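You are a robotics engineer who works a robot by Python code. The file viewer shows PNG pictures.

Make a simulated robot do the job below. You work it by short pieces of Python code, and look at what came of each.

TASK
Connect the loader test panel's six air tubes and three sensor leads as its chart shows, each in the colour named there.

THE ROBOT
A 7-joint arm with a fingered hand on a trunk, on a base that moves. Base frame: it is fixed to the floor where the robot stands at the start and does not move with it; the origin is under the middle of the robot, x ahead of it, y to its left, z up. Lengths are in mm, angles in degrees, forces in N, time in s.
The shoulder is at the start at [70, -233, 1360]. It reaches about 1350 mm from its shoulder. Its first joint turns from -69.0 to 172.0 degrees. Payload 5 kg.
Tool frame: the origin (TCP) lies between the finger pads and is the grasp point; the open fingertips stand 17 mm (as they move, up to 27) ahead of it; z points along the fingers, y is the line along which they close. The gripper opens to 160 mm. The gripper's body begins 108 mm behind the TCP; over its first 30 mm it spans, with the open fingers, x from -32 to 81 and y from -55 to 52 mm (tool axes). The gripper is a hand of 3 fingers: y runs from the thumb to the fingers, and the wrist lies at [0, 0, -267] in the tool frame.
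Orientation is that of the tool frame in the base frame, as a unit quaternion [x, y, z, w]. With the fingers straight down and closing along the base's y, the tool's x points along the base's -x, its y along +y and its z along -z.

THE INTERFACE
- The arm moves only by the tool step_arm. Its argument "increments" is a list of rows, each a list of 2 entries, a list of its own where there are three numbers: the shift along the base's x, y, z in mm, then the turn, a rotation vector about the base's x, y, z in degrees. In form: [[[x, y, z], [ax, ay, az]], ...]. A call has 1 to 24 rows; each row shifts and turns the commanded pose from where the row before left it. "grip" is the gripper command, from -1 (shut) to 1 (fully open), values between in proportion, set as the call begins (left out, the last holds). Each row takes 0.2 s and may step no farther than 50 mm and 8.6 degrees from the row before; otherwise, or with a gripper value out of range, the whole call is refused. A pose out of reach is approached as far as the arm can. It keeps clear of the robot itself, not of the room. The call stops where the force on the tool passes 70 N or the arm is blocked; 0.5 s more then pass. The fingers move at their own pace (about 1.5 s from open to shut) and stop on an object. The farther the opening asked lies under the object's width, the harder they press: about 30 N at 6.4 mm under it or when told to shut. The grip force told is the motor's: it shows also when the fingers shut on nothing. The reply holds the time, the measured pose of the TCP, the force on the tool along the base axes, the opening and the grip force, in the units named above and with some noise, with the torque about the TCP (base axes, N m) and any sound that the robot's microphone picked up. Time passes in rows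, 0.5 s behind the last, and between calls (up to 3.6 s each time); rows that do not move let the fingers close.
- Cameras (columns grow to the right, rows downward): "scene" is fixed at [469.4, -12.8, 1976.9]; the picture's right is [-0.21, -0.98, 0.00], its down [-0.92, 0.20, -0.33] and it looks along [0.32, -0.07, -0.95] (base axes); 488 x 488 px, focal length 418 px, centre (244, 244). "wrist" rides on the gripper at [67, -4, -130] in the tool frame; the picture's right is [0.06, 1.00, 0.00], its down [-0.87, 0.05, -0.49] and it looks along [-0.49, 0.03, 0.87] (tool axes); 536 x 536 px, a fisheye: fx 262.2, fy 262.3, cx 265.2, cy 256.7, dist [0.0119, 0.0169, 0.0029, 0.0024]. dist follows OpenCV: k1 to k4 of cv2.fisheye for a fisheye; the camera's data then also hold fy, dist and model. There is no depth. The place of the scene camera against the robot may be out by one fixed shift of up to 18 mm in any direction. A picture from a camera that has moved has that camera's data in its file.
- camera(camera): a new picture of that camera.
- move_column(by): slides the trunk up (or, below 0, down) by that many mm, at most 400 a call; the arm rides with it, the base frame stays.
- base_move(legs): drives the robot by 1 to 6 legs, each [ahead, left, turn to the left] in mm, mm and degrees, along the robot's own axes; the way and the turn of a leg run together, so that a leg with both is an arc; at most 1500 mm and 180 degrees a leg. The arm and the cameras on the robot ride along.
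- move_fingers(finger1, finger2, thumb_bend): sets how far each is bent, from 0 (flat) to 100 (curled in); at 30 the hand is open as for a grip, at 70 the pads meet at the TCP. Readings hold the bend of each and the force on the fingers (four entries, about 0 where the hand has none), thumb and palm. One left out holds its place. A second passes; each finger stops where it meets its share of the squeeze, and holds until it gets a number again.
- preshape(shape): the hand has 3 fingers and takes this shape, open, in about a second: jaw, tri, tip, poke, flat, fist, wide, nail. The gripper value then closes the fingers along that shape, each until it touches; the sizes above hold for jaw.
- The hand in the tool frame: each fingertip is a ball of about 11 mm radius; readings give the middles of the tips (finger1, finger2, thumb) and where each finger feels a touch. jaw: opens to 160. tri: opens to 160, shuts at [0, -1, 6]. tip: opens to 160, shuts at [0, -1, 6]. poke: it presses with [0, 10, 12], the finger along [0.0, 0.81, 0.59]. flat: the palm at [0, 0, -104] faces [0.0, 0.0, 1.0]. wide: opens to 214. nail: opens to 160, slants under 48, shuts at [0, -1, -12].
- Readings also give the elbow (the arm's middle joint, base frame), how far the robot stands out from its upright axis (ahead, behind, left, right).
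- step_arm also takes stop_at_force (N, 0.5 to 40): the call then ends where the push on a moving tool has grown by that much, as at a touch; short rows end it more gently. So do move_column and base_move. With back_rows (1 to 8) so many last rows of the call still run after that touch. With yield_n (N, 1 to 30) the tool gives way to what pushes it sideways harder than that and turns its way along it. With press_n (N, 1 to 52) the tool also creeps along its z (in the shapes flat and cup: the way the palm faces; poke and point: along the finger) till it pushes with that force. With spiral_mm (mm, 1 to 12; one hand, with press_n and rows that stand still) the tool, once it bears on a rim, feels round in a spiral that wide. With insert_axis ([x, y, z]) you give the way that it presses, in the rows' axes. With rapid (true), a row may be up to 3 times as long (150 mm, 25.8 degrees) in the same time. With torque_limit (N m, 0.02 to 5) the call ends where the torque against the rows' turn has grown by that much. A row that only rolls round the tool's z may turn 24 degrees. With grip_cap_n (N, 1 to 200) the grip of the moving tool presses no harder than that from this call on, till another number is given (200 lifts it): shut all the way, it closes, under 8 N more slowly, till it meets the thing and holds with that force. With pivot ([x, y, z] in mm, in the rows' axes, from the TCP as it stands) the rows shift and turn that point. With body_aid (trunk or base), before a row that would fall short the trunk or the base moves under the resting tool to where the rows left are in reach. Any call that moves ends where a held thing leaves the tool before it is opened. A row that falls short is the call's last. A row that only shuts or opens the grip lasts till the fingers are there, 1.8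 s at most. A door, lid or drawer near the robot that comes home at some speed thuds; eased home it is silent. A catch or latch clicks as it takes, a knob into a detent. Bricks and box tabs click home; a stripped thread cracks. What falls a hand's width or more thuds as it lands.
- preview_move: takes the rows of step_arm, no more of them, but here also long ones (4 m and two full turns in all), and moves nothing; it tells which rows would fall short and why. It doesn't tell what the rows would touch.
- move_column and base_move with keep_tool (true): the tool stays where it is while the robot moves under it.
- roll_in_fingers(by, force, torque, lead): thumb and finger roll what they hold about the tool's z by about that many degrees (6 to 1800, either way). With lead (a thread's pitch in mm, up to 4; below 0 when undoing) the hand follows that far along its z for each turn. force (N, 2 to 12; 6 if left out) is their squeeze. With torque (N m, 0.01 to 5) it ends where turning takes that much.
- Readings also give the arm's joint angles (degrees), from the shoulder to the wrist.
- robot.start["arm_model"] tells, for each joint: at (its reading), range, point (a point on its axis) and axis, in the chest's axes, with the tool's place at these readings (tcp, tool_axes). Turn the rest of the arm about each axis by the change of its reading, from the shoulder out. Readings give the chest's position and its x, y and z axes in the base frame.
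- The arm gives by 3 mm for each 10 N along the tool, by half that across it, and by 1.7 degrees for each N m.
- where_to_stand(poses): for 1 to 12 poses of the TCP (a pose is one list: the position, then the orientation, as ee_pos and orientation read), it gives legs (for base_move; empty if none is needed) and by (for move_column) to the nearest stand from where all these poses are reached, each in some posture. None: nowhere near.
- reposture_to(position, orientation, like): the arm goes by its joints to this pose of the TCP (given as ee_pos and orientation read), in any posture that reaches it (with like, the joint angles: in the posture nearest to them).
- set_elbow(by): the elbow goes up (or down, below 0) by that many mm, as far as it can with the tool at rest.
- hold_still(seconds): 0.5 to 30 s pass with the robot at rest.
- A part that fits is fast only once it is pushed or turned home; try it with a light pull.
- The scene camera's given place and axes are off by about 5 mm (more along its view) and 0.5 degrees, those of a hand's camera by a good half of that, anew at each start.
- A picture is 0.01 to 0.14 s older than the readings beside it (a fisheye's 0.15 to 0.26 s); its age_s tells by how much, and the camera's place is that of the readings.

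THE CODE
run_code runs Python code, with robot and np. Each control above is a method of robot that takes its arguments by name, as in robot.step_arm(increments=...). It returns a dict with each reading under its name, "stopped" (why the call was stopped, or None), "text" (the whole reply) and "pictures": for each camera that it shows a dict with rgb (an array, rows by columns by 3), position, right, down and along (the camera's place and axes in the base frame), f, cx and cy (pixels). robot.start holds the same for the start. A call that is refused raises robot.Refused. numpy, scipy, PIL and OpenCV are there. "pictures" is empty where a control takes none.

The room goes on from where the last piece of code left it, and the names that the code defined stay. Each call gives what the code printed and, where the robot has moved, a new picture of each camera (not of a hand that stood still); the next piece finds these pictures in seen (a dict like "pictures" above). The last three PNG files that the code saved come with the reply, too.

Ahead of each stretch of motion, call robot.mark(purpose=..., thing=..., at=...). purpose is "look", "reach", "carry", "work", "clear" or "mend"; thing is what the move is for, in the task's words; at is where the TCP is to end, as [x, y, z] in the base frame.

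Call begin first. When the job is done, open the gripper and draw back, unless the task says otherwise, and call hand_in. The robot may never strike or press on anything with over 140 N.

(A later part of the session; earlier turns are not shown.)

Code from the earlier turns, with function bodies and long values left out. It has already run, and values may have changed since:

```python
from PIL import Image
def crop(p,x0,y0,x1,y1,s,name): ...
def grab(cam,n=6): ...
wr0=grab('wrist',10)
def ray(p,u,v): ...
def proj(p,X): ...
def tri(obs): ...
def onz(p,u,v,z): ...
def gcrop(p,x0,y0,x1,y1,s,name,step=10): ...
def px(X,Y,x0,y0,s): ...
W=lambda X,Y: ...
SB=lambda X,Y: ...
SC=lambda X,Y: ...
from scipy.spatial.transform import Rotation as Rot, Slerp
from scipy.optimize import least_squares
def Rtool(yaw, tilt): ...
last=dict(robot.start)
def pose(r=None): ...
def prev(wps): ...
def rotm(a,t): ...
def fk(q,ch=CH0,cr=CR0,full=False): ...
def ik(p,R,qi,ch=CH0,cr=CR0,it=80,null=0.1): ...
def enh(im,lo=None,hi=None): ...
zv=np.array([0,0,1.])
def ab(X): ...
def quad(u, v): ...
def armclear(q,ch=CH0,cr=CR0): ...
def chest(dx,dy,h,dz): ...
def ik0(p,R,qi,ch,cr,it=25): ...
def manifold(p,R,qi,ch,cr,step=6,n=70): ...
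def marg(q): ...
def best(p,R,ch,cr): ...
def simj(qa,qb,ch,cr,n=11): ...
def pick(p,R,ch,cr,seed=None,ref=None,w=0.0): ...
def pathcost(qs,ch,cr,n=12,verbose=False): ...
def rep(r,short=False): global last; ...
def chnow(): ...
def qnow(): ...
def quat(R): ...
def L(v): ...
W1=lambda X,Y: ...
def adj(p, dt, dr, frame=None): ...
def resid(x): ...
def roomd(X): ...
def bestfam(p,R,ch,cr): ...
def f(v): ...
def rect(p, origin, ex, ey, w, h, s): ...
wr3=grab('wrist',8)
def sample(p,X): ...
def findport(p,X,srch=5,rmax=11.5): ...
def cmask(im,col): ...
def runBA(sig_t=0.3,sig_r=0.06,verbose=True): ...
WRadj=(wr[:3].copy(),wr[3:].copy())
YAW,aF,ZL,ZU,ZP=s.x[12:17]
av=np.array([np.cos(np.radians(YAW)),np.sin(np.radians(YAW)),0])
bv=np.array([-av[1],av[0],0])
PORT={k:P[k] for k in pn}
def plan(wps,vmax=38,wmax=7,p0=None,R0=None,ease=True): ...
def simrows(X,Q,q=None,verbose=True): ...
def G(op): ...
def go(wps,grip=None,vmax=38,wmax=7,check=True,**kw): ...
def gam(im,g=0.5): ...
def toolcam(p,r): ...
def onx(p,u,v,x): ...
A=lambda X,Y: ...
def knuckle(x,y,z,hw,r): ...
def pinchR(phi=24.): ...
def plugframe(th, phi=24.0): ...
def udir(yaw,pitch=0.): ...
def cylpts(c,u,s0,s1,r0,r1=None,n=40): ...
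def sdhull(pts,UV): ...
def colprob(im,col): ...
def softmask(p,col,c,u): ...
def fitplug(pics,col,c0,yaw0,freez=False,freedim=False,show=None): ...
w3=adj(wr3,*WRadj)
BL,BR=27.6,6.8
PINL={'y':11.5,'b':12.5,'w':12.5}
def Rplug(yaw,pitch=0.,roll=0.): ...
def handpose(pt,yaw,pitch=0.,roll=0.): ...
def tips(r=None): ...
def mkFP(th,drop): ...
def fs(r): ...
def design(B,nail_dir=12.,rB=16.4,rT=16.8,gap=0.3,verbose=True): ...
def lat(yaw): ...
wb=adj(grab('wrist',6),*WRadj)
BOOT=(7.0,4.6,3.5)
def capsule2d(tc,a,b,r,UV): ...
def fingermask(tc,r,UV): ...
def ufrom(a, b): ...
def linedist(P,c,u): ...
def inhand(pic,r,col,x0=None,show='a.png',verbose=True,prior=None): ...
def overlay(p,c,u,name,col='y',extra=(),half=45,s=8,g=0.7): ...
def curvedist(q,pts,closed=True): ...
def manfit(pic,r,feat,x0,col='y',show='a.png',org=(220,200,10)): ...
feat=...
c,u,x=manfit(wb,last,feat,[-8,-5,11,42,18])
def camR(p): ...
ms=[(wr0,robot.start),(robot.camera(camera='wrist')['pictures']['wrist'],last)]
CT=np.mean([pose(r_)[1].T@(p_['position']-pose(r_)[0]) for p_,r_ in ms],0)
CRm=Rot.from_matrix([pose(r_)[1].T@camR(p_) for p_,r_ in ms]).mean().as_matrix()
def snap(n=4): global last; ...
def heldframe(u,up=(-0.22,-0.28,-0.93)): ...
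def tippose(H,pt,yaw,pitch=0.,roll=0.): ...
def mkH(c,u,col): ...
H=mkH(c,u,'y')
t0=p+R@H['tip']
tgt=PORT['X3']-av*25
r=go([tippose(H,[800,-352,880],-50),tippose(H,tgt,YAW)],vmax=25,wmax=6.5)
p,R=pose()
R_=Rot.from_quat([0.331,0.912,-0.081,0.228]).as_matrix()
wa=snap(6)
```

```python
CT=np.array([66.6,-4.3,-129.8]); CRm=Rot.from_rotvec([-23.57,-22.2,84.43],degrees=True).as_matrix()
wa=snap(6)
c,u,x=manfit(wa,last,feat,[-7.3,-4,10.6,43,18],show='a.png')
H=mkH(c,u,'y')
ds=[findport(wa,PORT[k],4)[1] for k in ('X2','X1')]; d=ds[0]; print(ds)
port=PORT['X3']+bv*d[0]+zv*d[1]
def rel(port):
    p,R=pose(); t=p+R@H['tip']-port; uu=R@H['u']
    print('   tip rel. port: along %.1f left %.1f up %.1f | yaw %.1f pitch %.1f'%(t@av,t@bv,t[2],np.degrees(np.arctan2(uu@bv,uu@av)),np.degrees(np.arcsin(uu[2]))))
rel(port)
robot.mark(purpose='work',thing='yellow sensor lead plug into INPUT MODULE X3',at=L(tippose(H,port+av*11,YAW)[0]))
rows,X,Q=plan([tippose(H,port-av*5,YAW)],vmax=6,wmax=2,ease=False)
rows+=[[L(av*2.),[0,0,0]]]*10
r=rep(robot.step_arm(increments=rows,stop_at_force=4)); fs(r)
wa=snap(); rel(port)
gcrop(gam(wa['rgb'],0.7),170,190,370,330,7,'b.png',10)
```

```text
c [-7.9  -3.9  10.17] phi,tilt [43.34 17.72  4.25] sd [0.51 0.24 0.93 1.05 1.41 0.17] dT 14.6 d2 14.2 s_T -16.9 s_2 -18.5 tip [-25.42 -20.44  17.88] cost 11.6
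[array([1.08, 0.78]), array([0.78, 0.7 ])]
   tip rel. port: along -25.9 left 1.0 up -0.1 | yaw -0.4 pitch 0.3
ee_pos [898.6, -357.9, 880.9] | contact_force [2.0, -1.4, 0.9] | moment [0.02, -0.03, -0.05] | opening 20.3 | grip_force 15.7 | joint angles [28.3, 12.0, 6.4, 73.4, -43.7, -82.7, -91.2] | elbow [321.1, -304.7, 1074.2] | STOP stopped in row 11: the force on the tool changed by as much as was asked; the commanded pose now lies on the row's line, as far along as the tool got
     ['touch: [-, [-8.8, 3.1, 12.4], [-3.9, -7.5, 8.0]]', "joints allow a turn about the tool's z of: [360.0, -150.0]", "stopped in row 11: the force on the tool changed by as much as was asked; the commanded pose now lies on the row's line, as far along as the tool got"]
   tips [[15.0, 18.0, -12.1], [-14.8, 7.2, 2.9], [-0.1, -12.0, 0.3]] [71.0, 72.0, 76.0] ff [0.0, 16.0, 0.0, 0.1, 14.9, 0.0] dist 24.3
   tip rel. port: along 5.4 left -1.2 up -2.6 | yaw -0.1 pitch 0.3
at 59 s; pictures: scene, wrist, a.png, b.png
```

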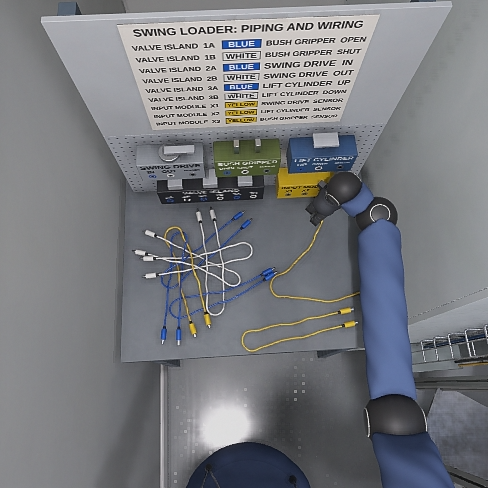

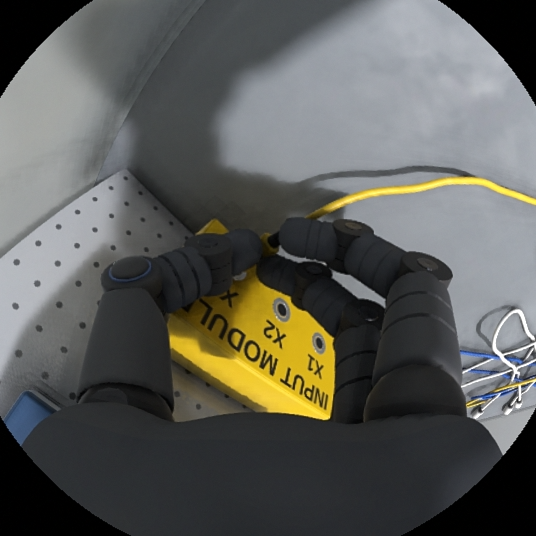

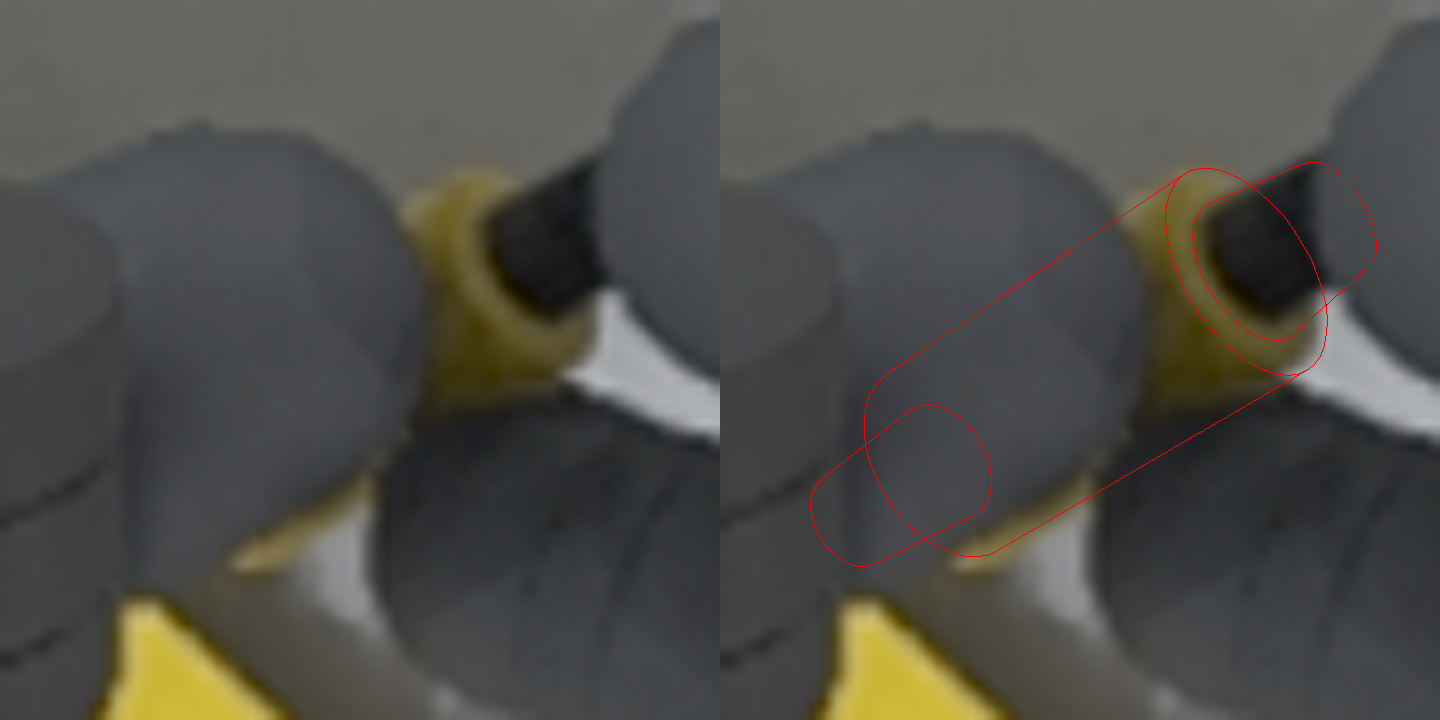

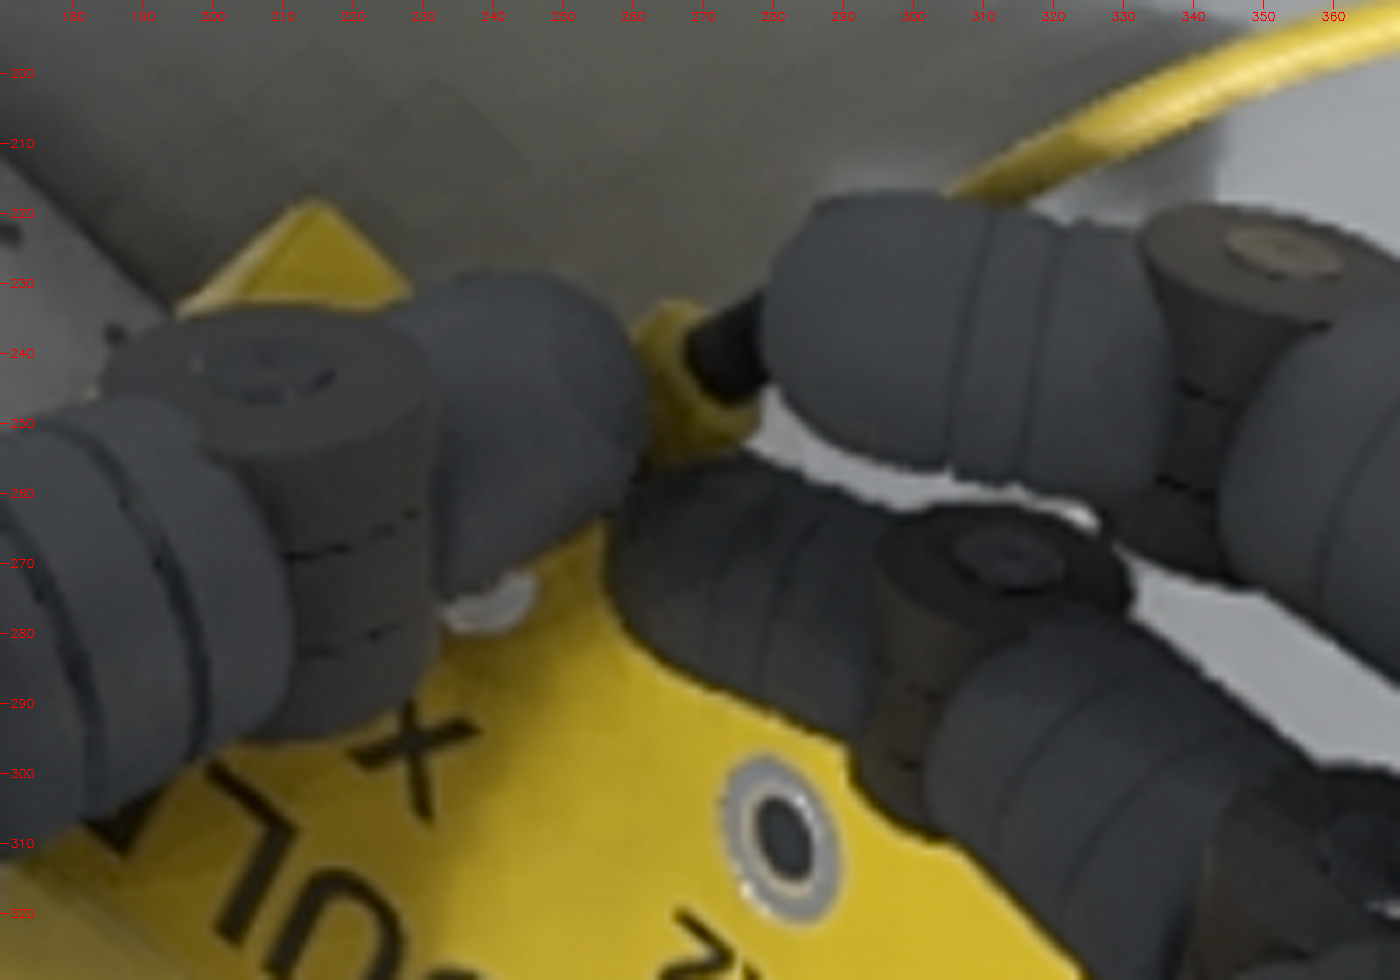

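```python
print([findport(wa,PORT[k],4)[1:] for k in ('X2','X1')])
Z=[[[0,0,0],[0,0,0]]]
r=rep(robot.step_arm(increments=Z*5,press_n=12,insert_axis=L(av))); fs(r)
wa=snap(); rel(port); print([findport(wa,PORT[k],4)[1:] for k in ('X2','X1')])
gcrop(gam(wa['rgb'],0.7),170,190,370,330,7,'b.png',10)
```

```text
[(array([ 0.08, -1.08]), np.float32(0.030752253)), (array([ 0.  , -1.22]), np.float32(0.024351628))]
ee_pos [901.5, -357.9, 880.8] | contact_force [-11.5, 1.2, -0.2] | moment [-0.03, -0.15, -0.1] | opening 19.3 | grip_force 16.9 | joint angles [28.7, 12.3, 5.8, 72.7, -43.4, -82.3, -91.1] | elbow [324.2, -305.9, 1077.6]  
     ['mean force: [-8.09, 0.22, -0.29]', 'touch: [-, [-10.5, 3.3, 9.5], [-5.2, -6.6, 10.1]]', "joints allow a turn about the tool's z of: [360.0, -150.0]"]
   tips [[15.0, 18.0, -12.1], [-15.0, 7.9, 2.9], [-0.5, -10.4, 0.4]] [71.0, 72.0, 76.0] ff [0.1, 15.4, 0.0, 0.1, 18.8, 0.0] dist 23.5
   tip rel. port: along 7.6 left -1.6 up -2.2 | yaw -0.0 pitch 0.2
[(array([0.08, 0.  ]), np.float32(0.0347369)), (array([-0.14, -0.08]), np.float32(0.023625858))]
at 60 s; pictures: scene, wrist, b.png
```

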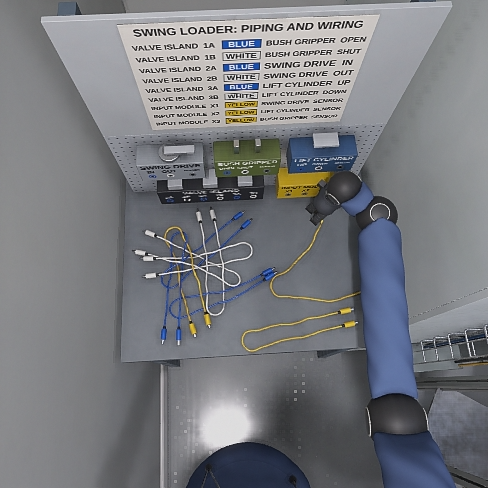

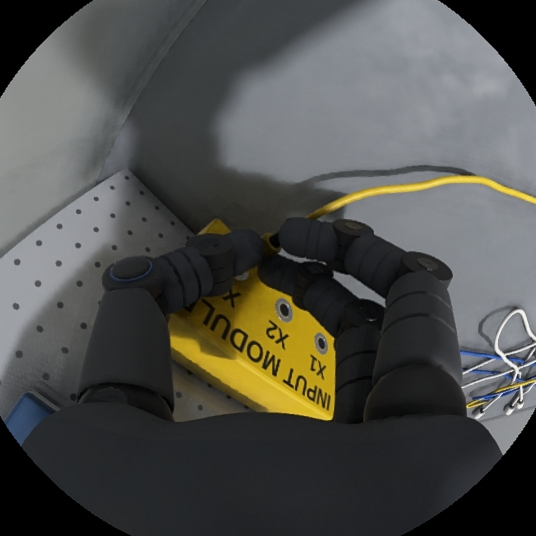

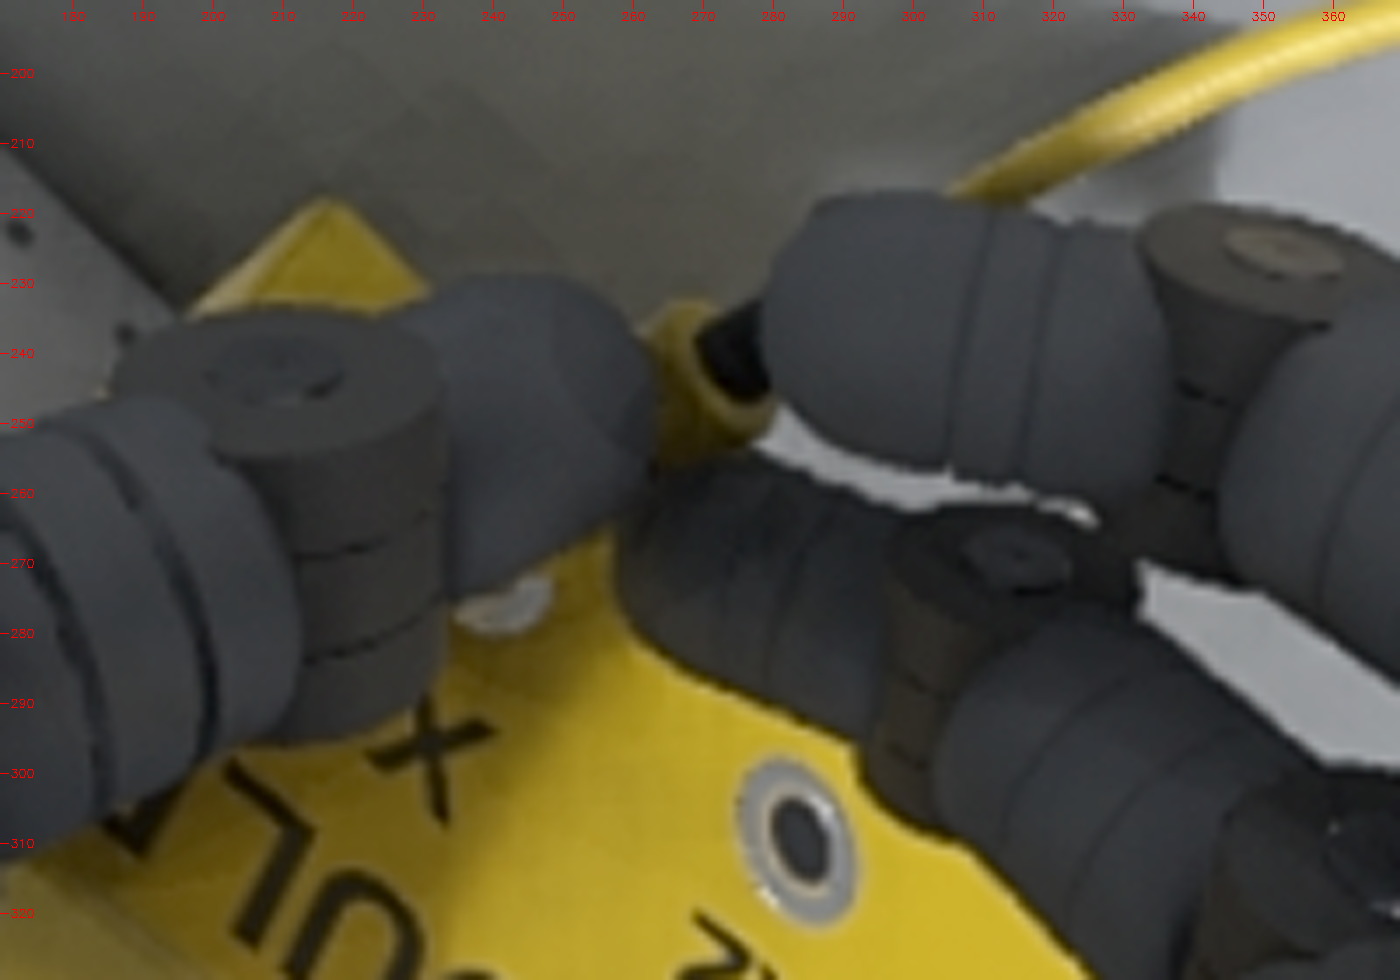

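```python
def panelshift(pic,keys,verbose=True):
    """shift of the panel (base axes) that makes the model match this picture"""
    ob=[]
    for k in keys:
        uv0=proj(pic,PORT[k])
        if not(20<uv0[0]<516 and 20<uv0[1]<516): continue
        uv,d,cst=findport(pic,PORT[k],4)
        if cst<0.13: ob.append((k,uv))
    if not ob:
        if verbose: print('no ports')
        return np.zeros(3)
    res=lambda s:np.r_[np.concatenate([(proj(pic,PORT[k]+s)-uv)/0.15 for k,uv in ob]),s/1.2]
    s=least_squares(res,np.zeros(3)); sd=np.sqrt(np.diag(np.linalg.inv(s.jac.T@s.jac)))
    if verbose: print('   panel shift a,b,z',np.array([s.x@av,s.x@bv,s.x[2]]),'sd',sd,[k for k,_ in ob],'cost %.1f'%s.cost)
    return s.x
sh=panelshift(wa,['X2','X1']); port=PORT['X3']+sh; rel(port)
p,R=pose()
ring=lambda P_,r_:P_+r_*(np.cos(np.linspace(0,2*np.pi,40))[:,None]*bv+np.sin(np.linspace(0,2*np.pi,40))[:,None]*zv)
overlay(wa,port-av*(BL/2),av,'a.png',extra=[ring(port,9.6)],half=30,s=12,g=0.6)
overlay(wa,port-av*(BL/2+5),av,'b.png',extra=[ring(port,9.6)],half=30,s=12,g=0.6)
```

```text
panel shift a,b,z [ 0.41  0.4  -0.46] sd [0.46 0.34 0.42] ['X2', 'X1'] cost 0.3
   tip rel. port: along 7.2 left -1.0 up -1.0 | yaw -0.0 pitch 0.2
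at 60 s; pictures: a.png, b.png
```

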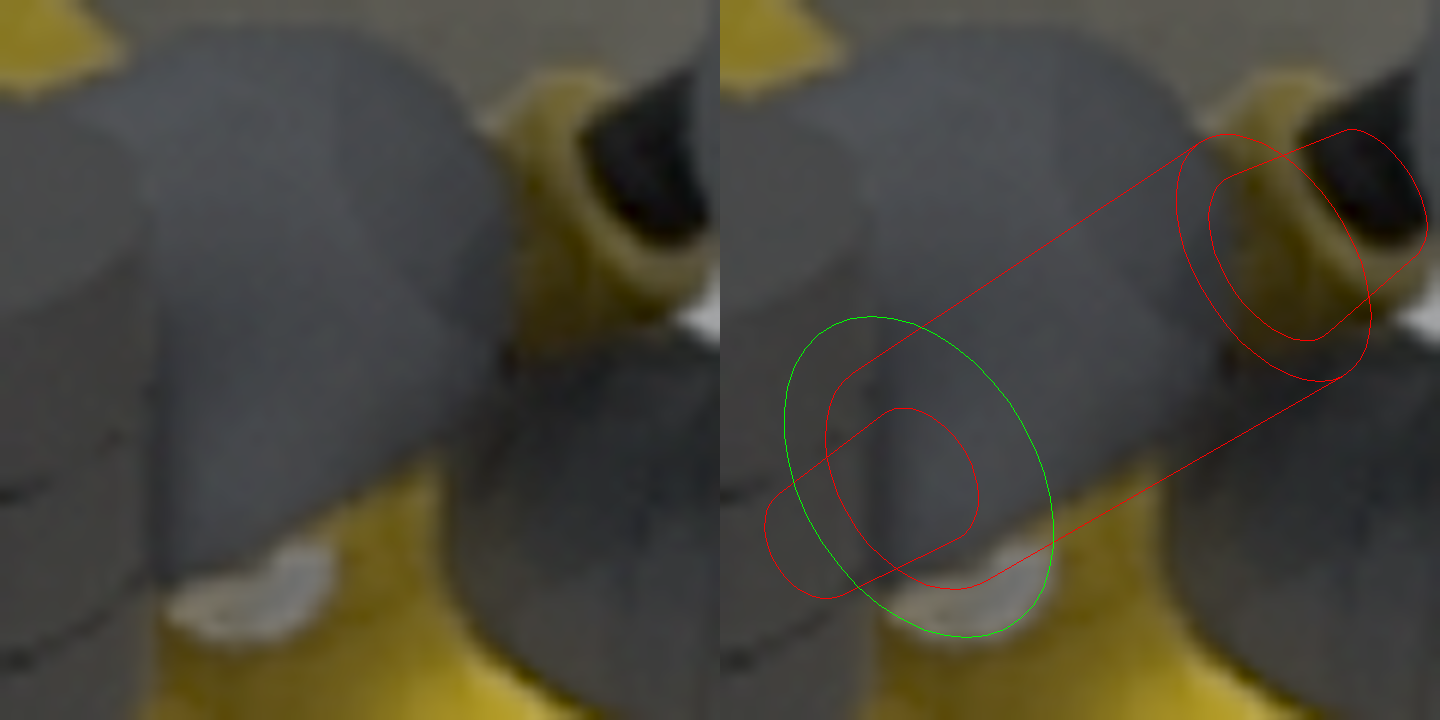

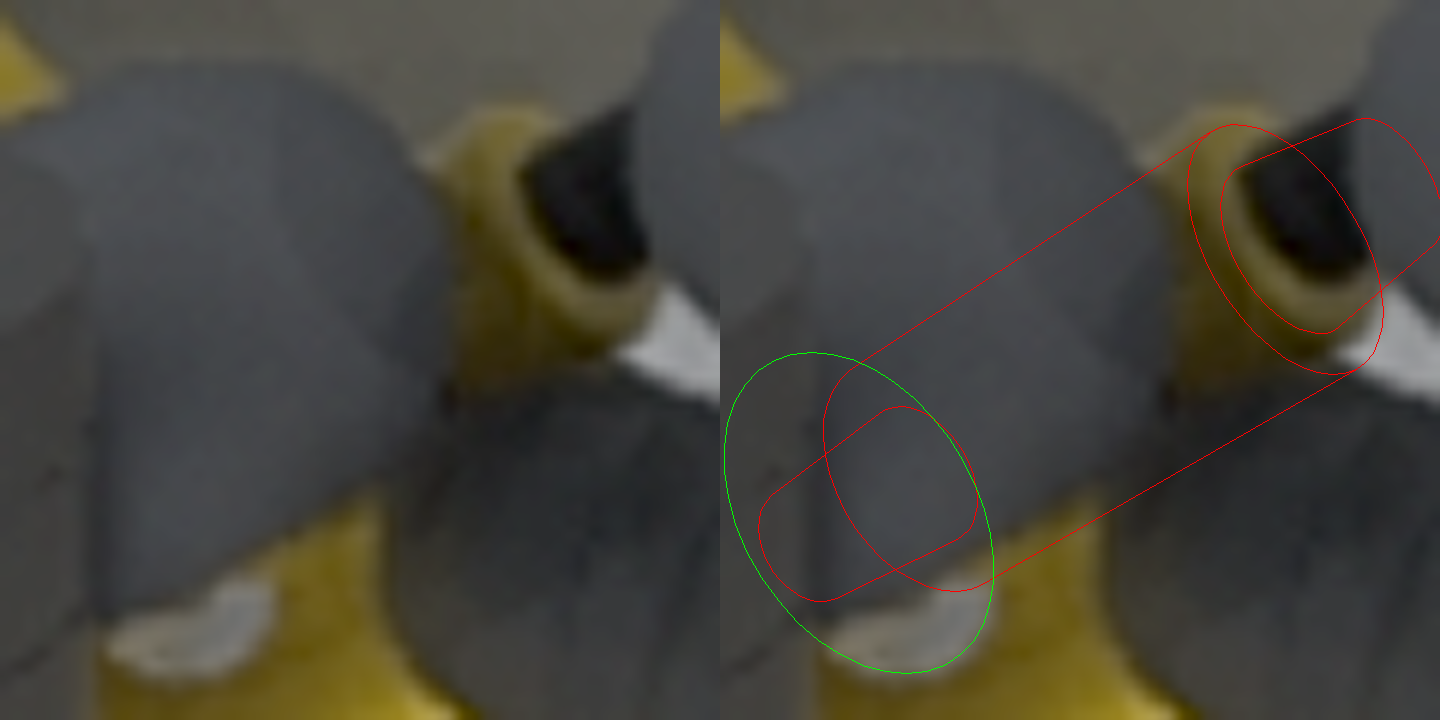

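```python
r=rep(robot.step_arm(increments=Z*6,press_n=20,insert_axis=L(av))); fs(r)
wa=snap(); sh=panelshift(wa,['X2','X1']); port=PORT['X3']+sh; rel(port)
overlay(wa,port-av*(BL/2),av,'a.png',extra=[ring(port,9.6)],half=30,s=12,g=0.6)
```

```text
ee_pos [903.7, -357.0, 881.1] | contact_force [-18.6, 2.0, -1.4] | moment [-0.09, -1.04, -0.73] | opening 26.3 | grip_force 20.0 | joint angles [28.1, 13.1, 4.4, 73.3, -42.0, -80.7, -90.3] | elbow [321.6, -313.1, 1075.1]  
     ['mean force: [-18.53, 2.99, 0.27]', 'touch: [-, [-9.9, 2.9, 11.2], [-10.4, -51.8, -34.4]]', "joints allow a turn about the tool's z of: [360.0, -180.0]"]
   tips [[15.0, 18.0, -12.1], [-14.7, 7.6, 2.0], [-0.3, -17.3, 4.2]] [71.0, 72.0, 68.0] ff [0.1, 9.2, 0.0, 0.0, 30.2, 0.0] dist 28.8
   panel shift a,b,z [ 1.51 -0.86  0.48] sd [0.76 0.68 0.65] ['X1'] cost 1.1
   tip rel. port: along 7.8 left -1.7 up 0.5 | yaw -0.7 pitch 1.6
at 62 s; pictures: scene, wrist, a.png
```

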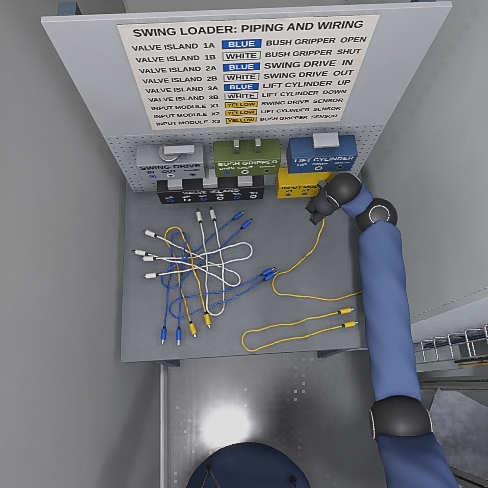

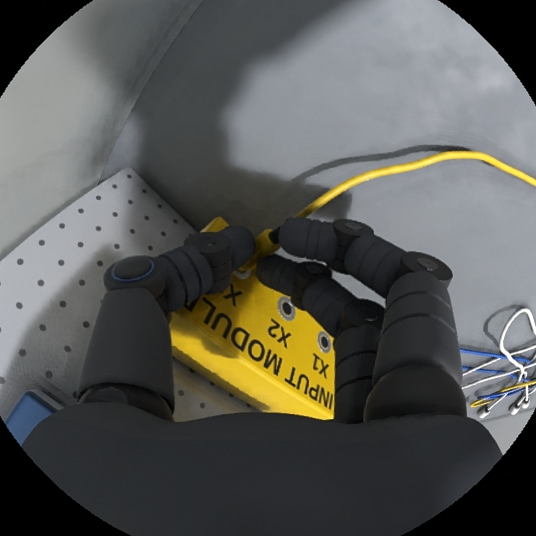

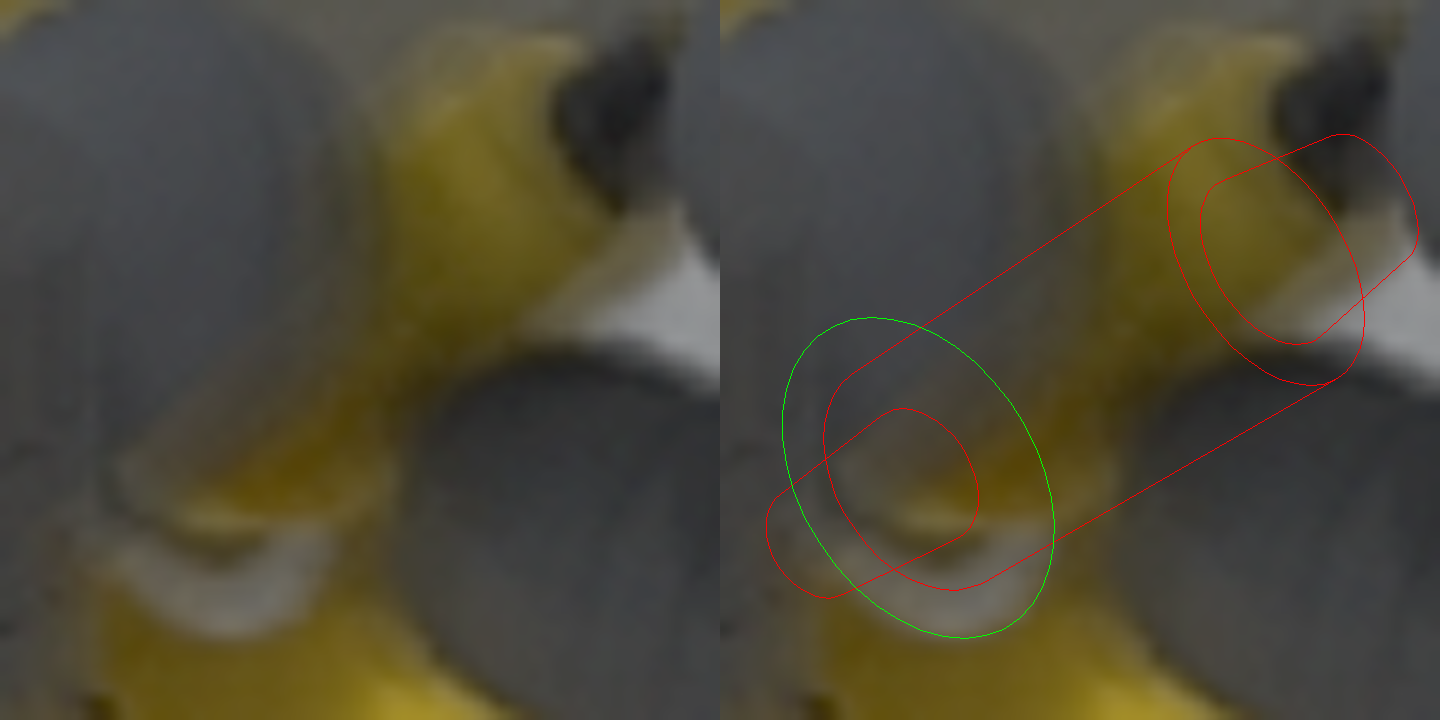

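```python
wa=snap(); overlay(wa,port-av*(BL/2),av,'a.png',extra=[ring(port,9.6)],half=30,s=12,g=0.6)
robot.mark(purpose='mend',thing='yellow sensor lead plug at INPUT MODULE X3',at=L(pose()[0]-av*4))
r=rep(robot.step_arm(increments=[[L(-av*2.5),[0,0,0]]]*2+Z*2)); fs(r)
wa=snap(); sh=panelshift(wa,['X2','X1']); port=PORT['X3']+sh; rel(port)
overlay(wa,port-av*(BL/2),av,'b.png',extra=[ring(port,9.6)],half=30,s=12,g=0.6)
```

```text
ee_pos [901.5, -356.4, 882.7] | contact_force [-11.0, 4.7, 1.4] | moment [0.02, -0.29, -0.15] | opening 34.2 | grip_force 10.7 | joint angles [28.4, 12.3, 5.8, 73.2, -43.5, -82.1, -90.9] | elbow [325.7, -308.6, 1079.2]  
     ['mean force: [-9.69, 4.3, 0.49]', 'touch: [-, [-9.2, -1.8, 12.2], [-9.0, -54.1, -33.7]]', "joints allow a turn about the tool's z of: [360.0, -150.0]"]
   tips [[15.0, 18.0, -12.1], [-15.1, 1.5, 0.6], [-0.8, -23.9, 9.6]] [71.0, 74.0, 68.0] ff [0.1, 9.6, 0.0, 0.0, 11.5, 0.0] dist 30.5
   panel shift a,b,z [-0.66  0.28 -0.32] sd [0.76 0.68 0.66] ['X1'] cost 0.2
   tip rel. port: along 6.0 left 1.1 up 0.1 | yaw -0.0 pitch 0.6
at 63 s; pictures: scene, wrist, a.png, b.png
```

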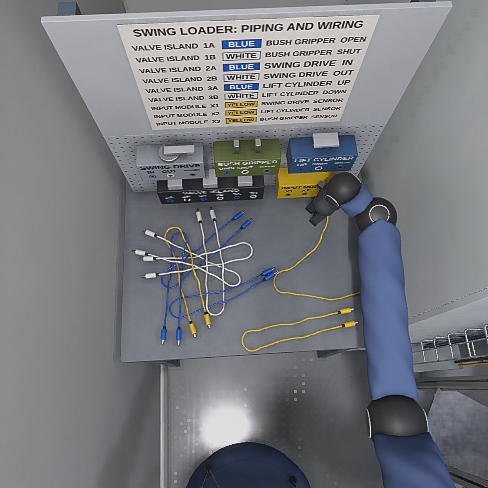

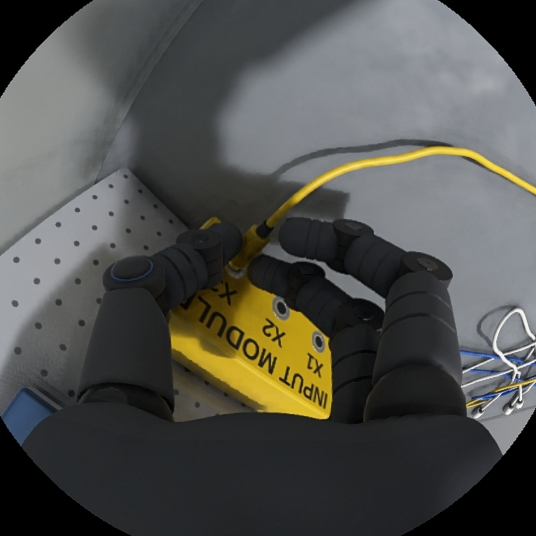

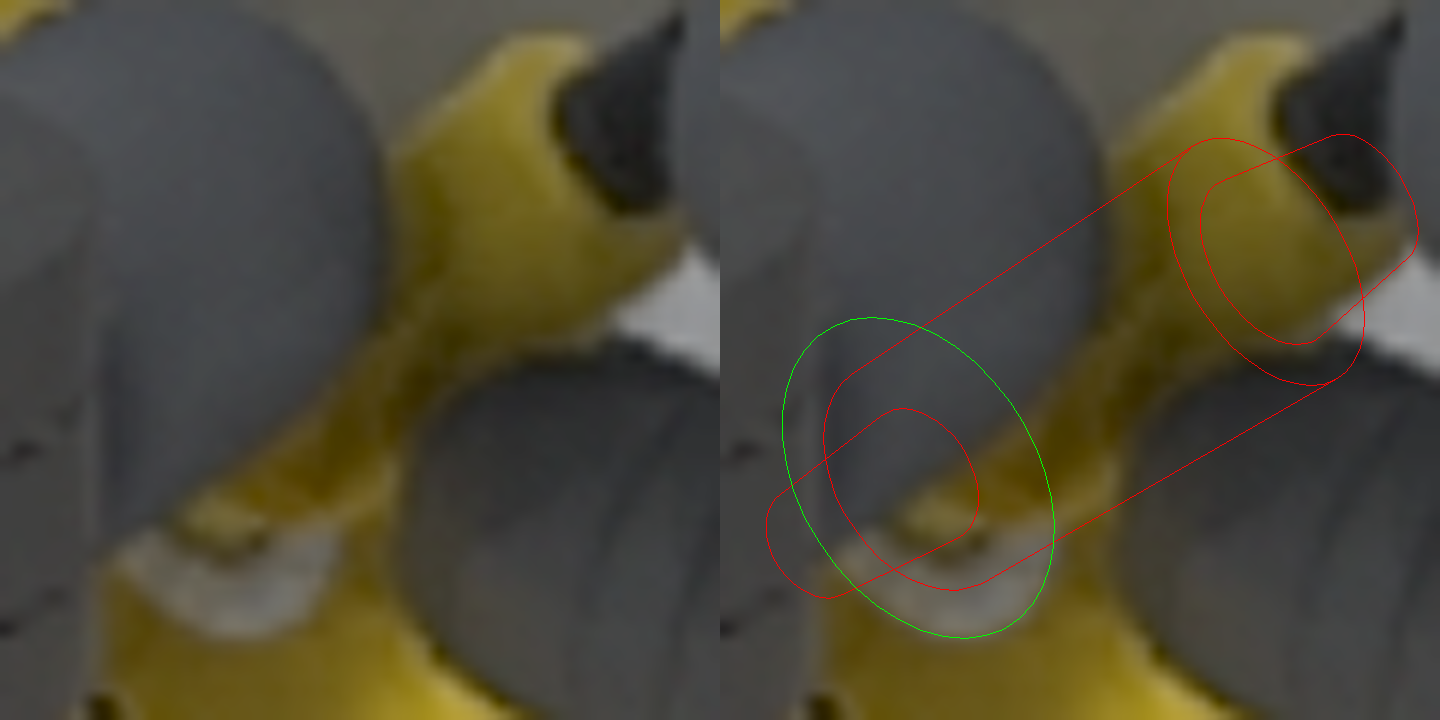

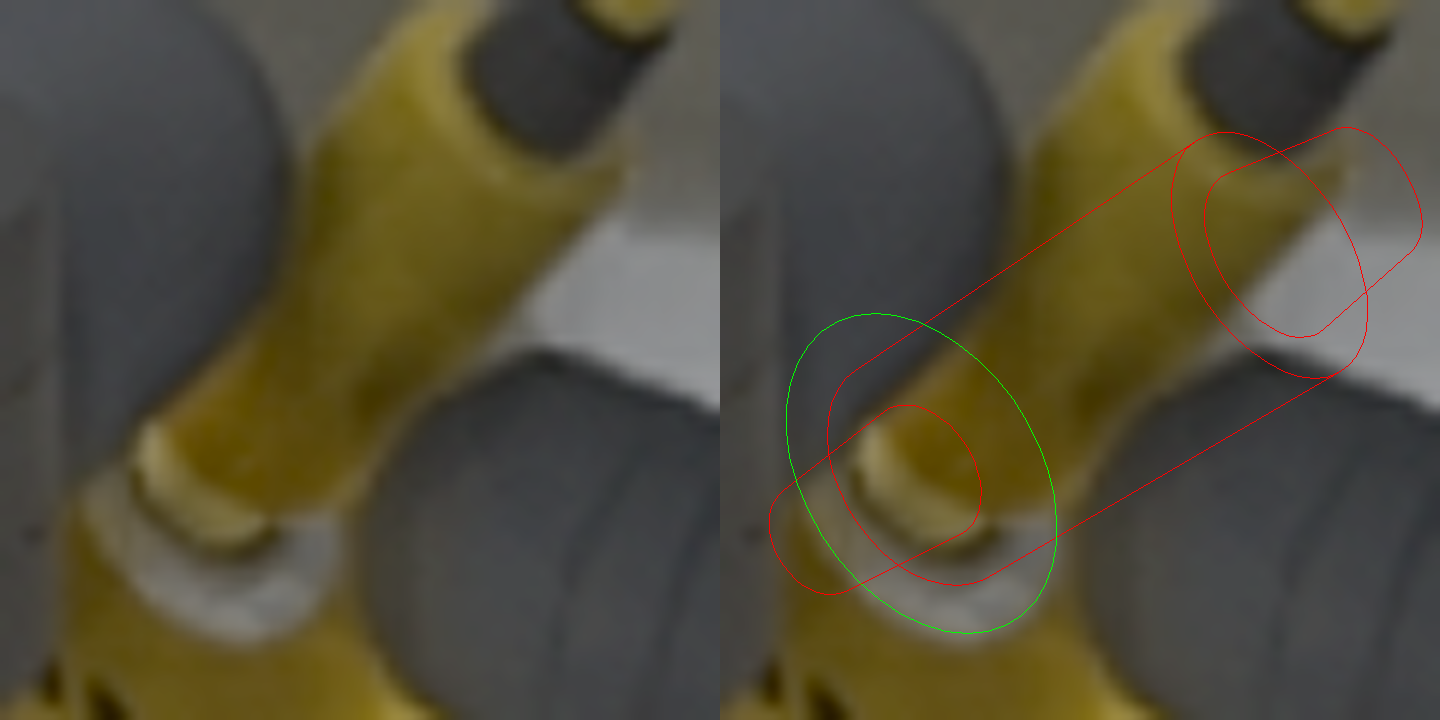

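```python
wa=snap(6); sh=panelshift(wa,['X2','X1']); port=PORT['X3']+sh
gcrop(gam(wa['rgb'],0.6),200,195,300,295,10,'a.png',10)
print(last['fingertips'])
```

```text
panel shift a,b,z [ 2.71 -1.36  1.05] sd [0.75 0.68 0.66] ['X1'] cost 3.6
[[15.0, 18.0, -12.1], [-15.1, 1.5, 0.6], [-0.8, -23.9, 9.6]]
at 64 s; pictures: a.png
```

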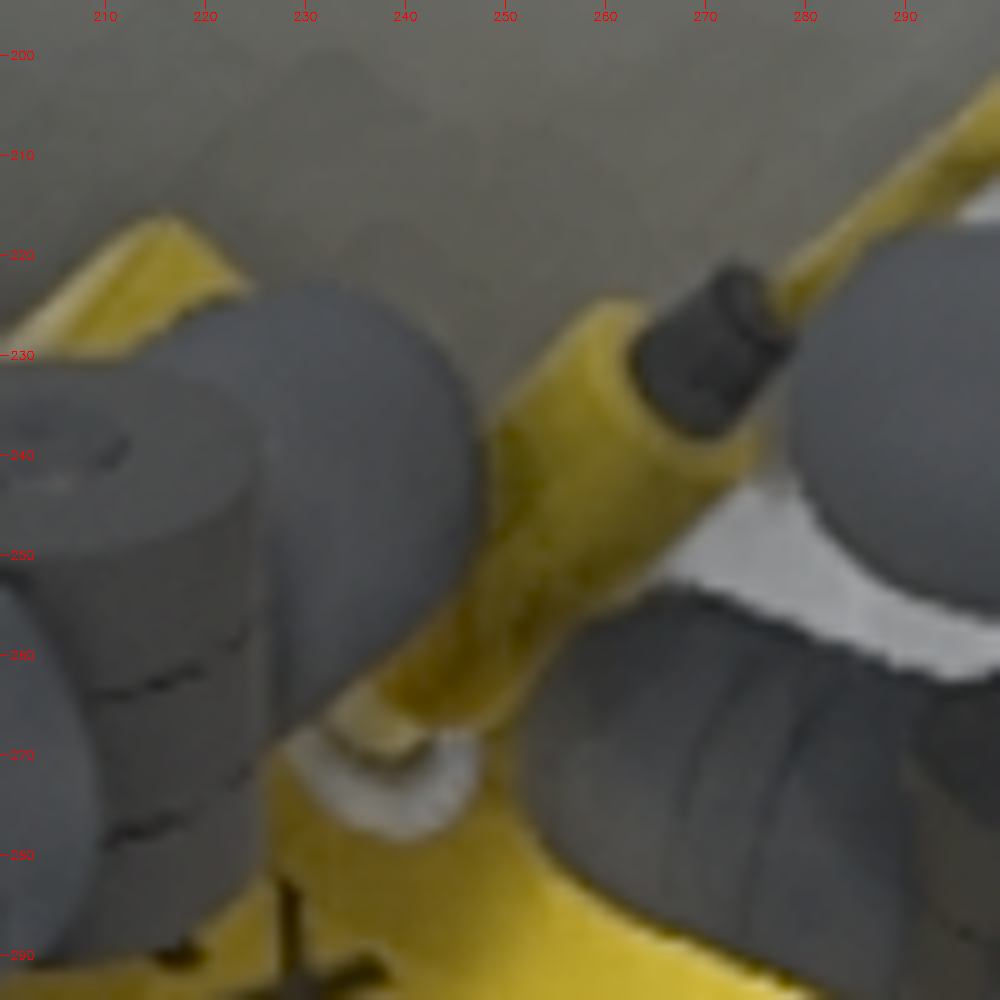

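```python
r=rep(robot.hold_still(seconds=0.5)); fs(r)
wb=snap(6); sh=panelshift(wb,['X2','X1']); port=PORT['X3']+sh
feat2={'boot':[(632,355),(640,385),(665,420),(705,437),(730,430)],'back':[(600,300),(640,300),(760,445),(745,480)],'sil':[(500,405),(550,350),(700,523),(660,567)],'front':[(378,695),(405,715),(450,725),(490,715)]}
c,u,x=manfit(wb,last,feat2,[-5,-8,12,30,18],org=(200,195,10),show='a.png')
H=mkH(c,u,'y'); rel(port)
```

```text
ee_pos [903.1, -358.9, 881.3] | contact_force [-4.0, -1.9, 1.7] | moment [0.01, -0.21, -0.17] | opening 19.9 | grip_force 12.6 | joint angles [28.6, 12.4, 5.7, 73.0, -43.4, -82.1, -90.9] | elbow [326.0, -308.2, 1074.0]  
     ['mean force: [-3.18, -1.3, 1.3]', 'touch: [-, [-9.0, 3.5, 15.0], [-4.5, -6.8, 11.4]]']
   tips [[15.0, 18.0, -12.1], [-15.2, 8.2, 4.9], [0.0, -10.3, 1.2]] [71.0, 72.0, 68.0] ff [0.0, 10.6, 0.0, 0.0, 15.6, 0.0] dist 24.2
   panel shift a,b,z [ 0.57  0.39 -0.95] sd [0.46 0.35 0.43] ['X2', 'X1'] cost 1.5
c [-5.78 -5.17 14.07] phi,tilt [35.7  11.51  4.08] sd [0.44 0.12 0.8  0.65 1.06 0.17] dT 14.4 d2 18.6 s_T -18.0 s_2 -15.8 tip [-25.91 -19.63  19.12] cost 16.3
   tip rel. port: along 8.4 left -0.6 up -0.7 | yaw 7.8 pitch 6.0
at 64 s; pictures: scene, wrist, a.png
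```

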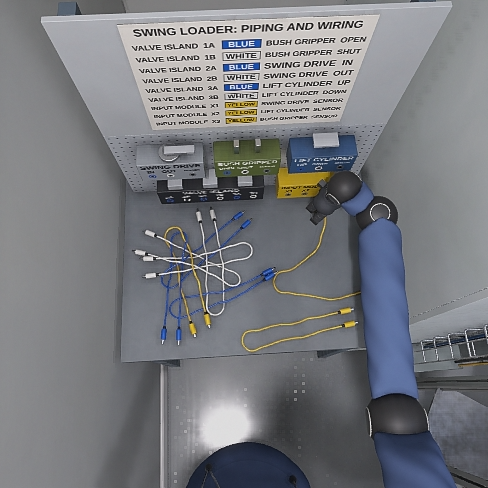

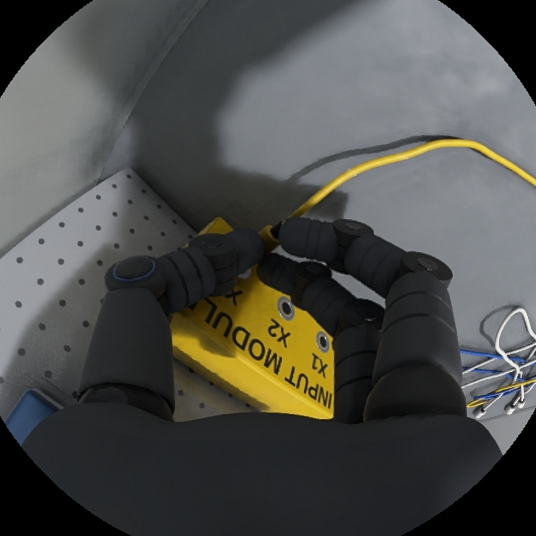

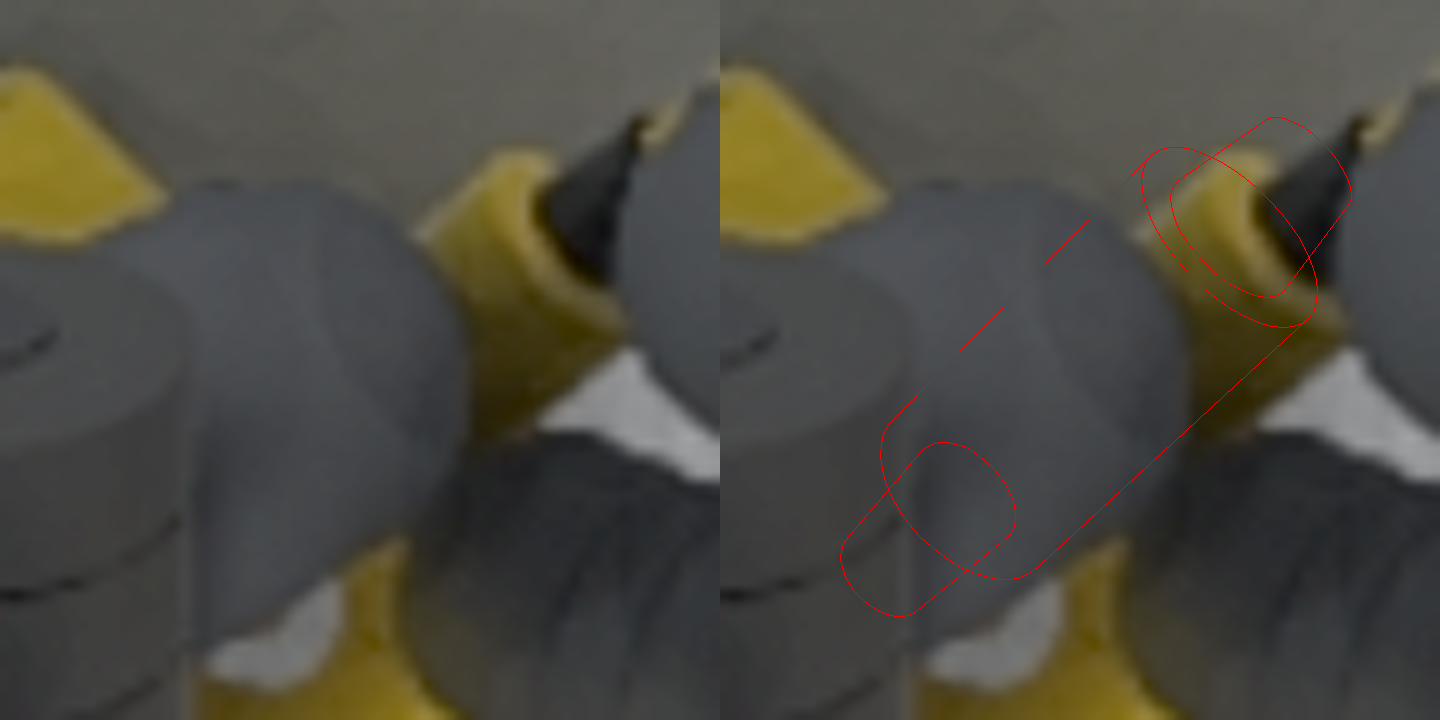

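```python
wb=snap(8); sh=panelshift(wb,['X2','X1']); port=PORT['X3']+sh
gcrop(gam(wb['rgb'],0.55),215,200,305,290,11,'a.png',10)
# pin length from earlier views of the free plugs
for k,pic in (('y1',adj(wr0,*WRadj)),('y2',adj(wr0,*WRadj))):
    pass
w0a=adj(wr0,*WRadj)
Image.fromarray(np.vstack([rect(w0a,np.array([610,-310,827.]),np.array([0,-1.,0]),np.array([-1.,0,0]),80,70,9),rect(w3,np.array([610,-310,827.]),np.array([0,-1.,0]),np.array([-1.,0,0]),80,70,9)])).save('b.png')
```

```text
panel shift a,b,z [ 0.57  0.39 -0.95] sd [0.46 0.35 0.43] ['X2', 'X1'] cost 1.5
at 64 s; pictures: a.png, b.png
```

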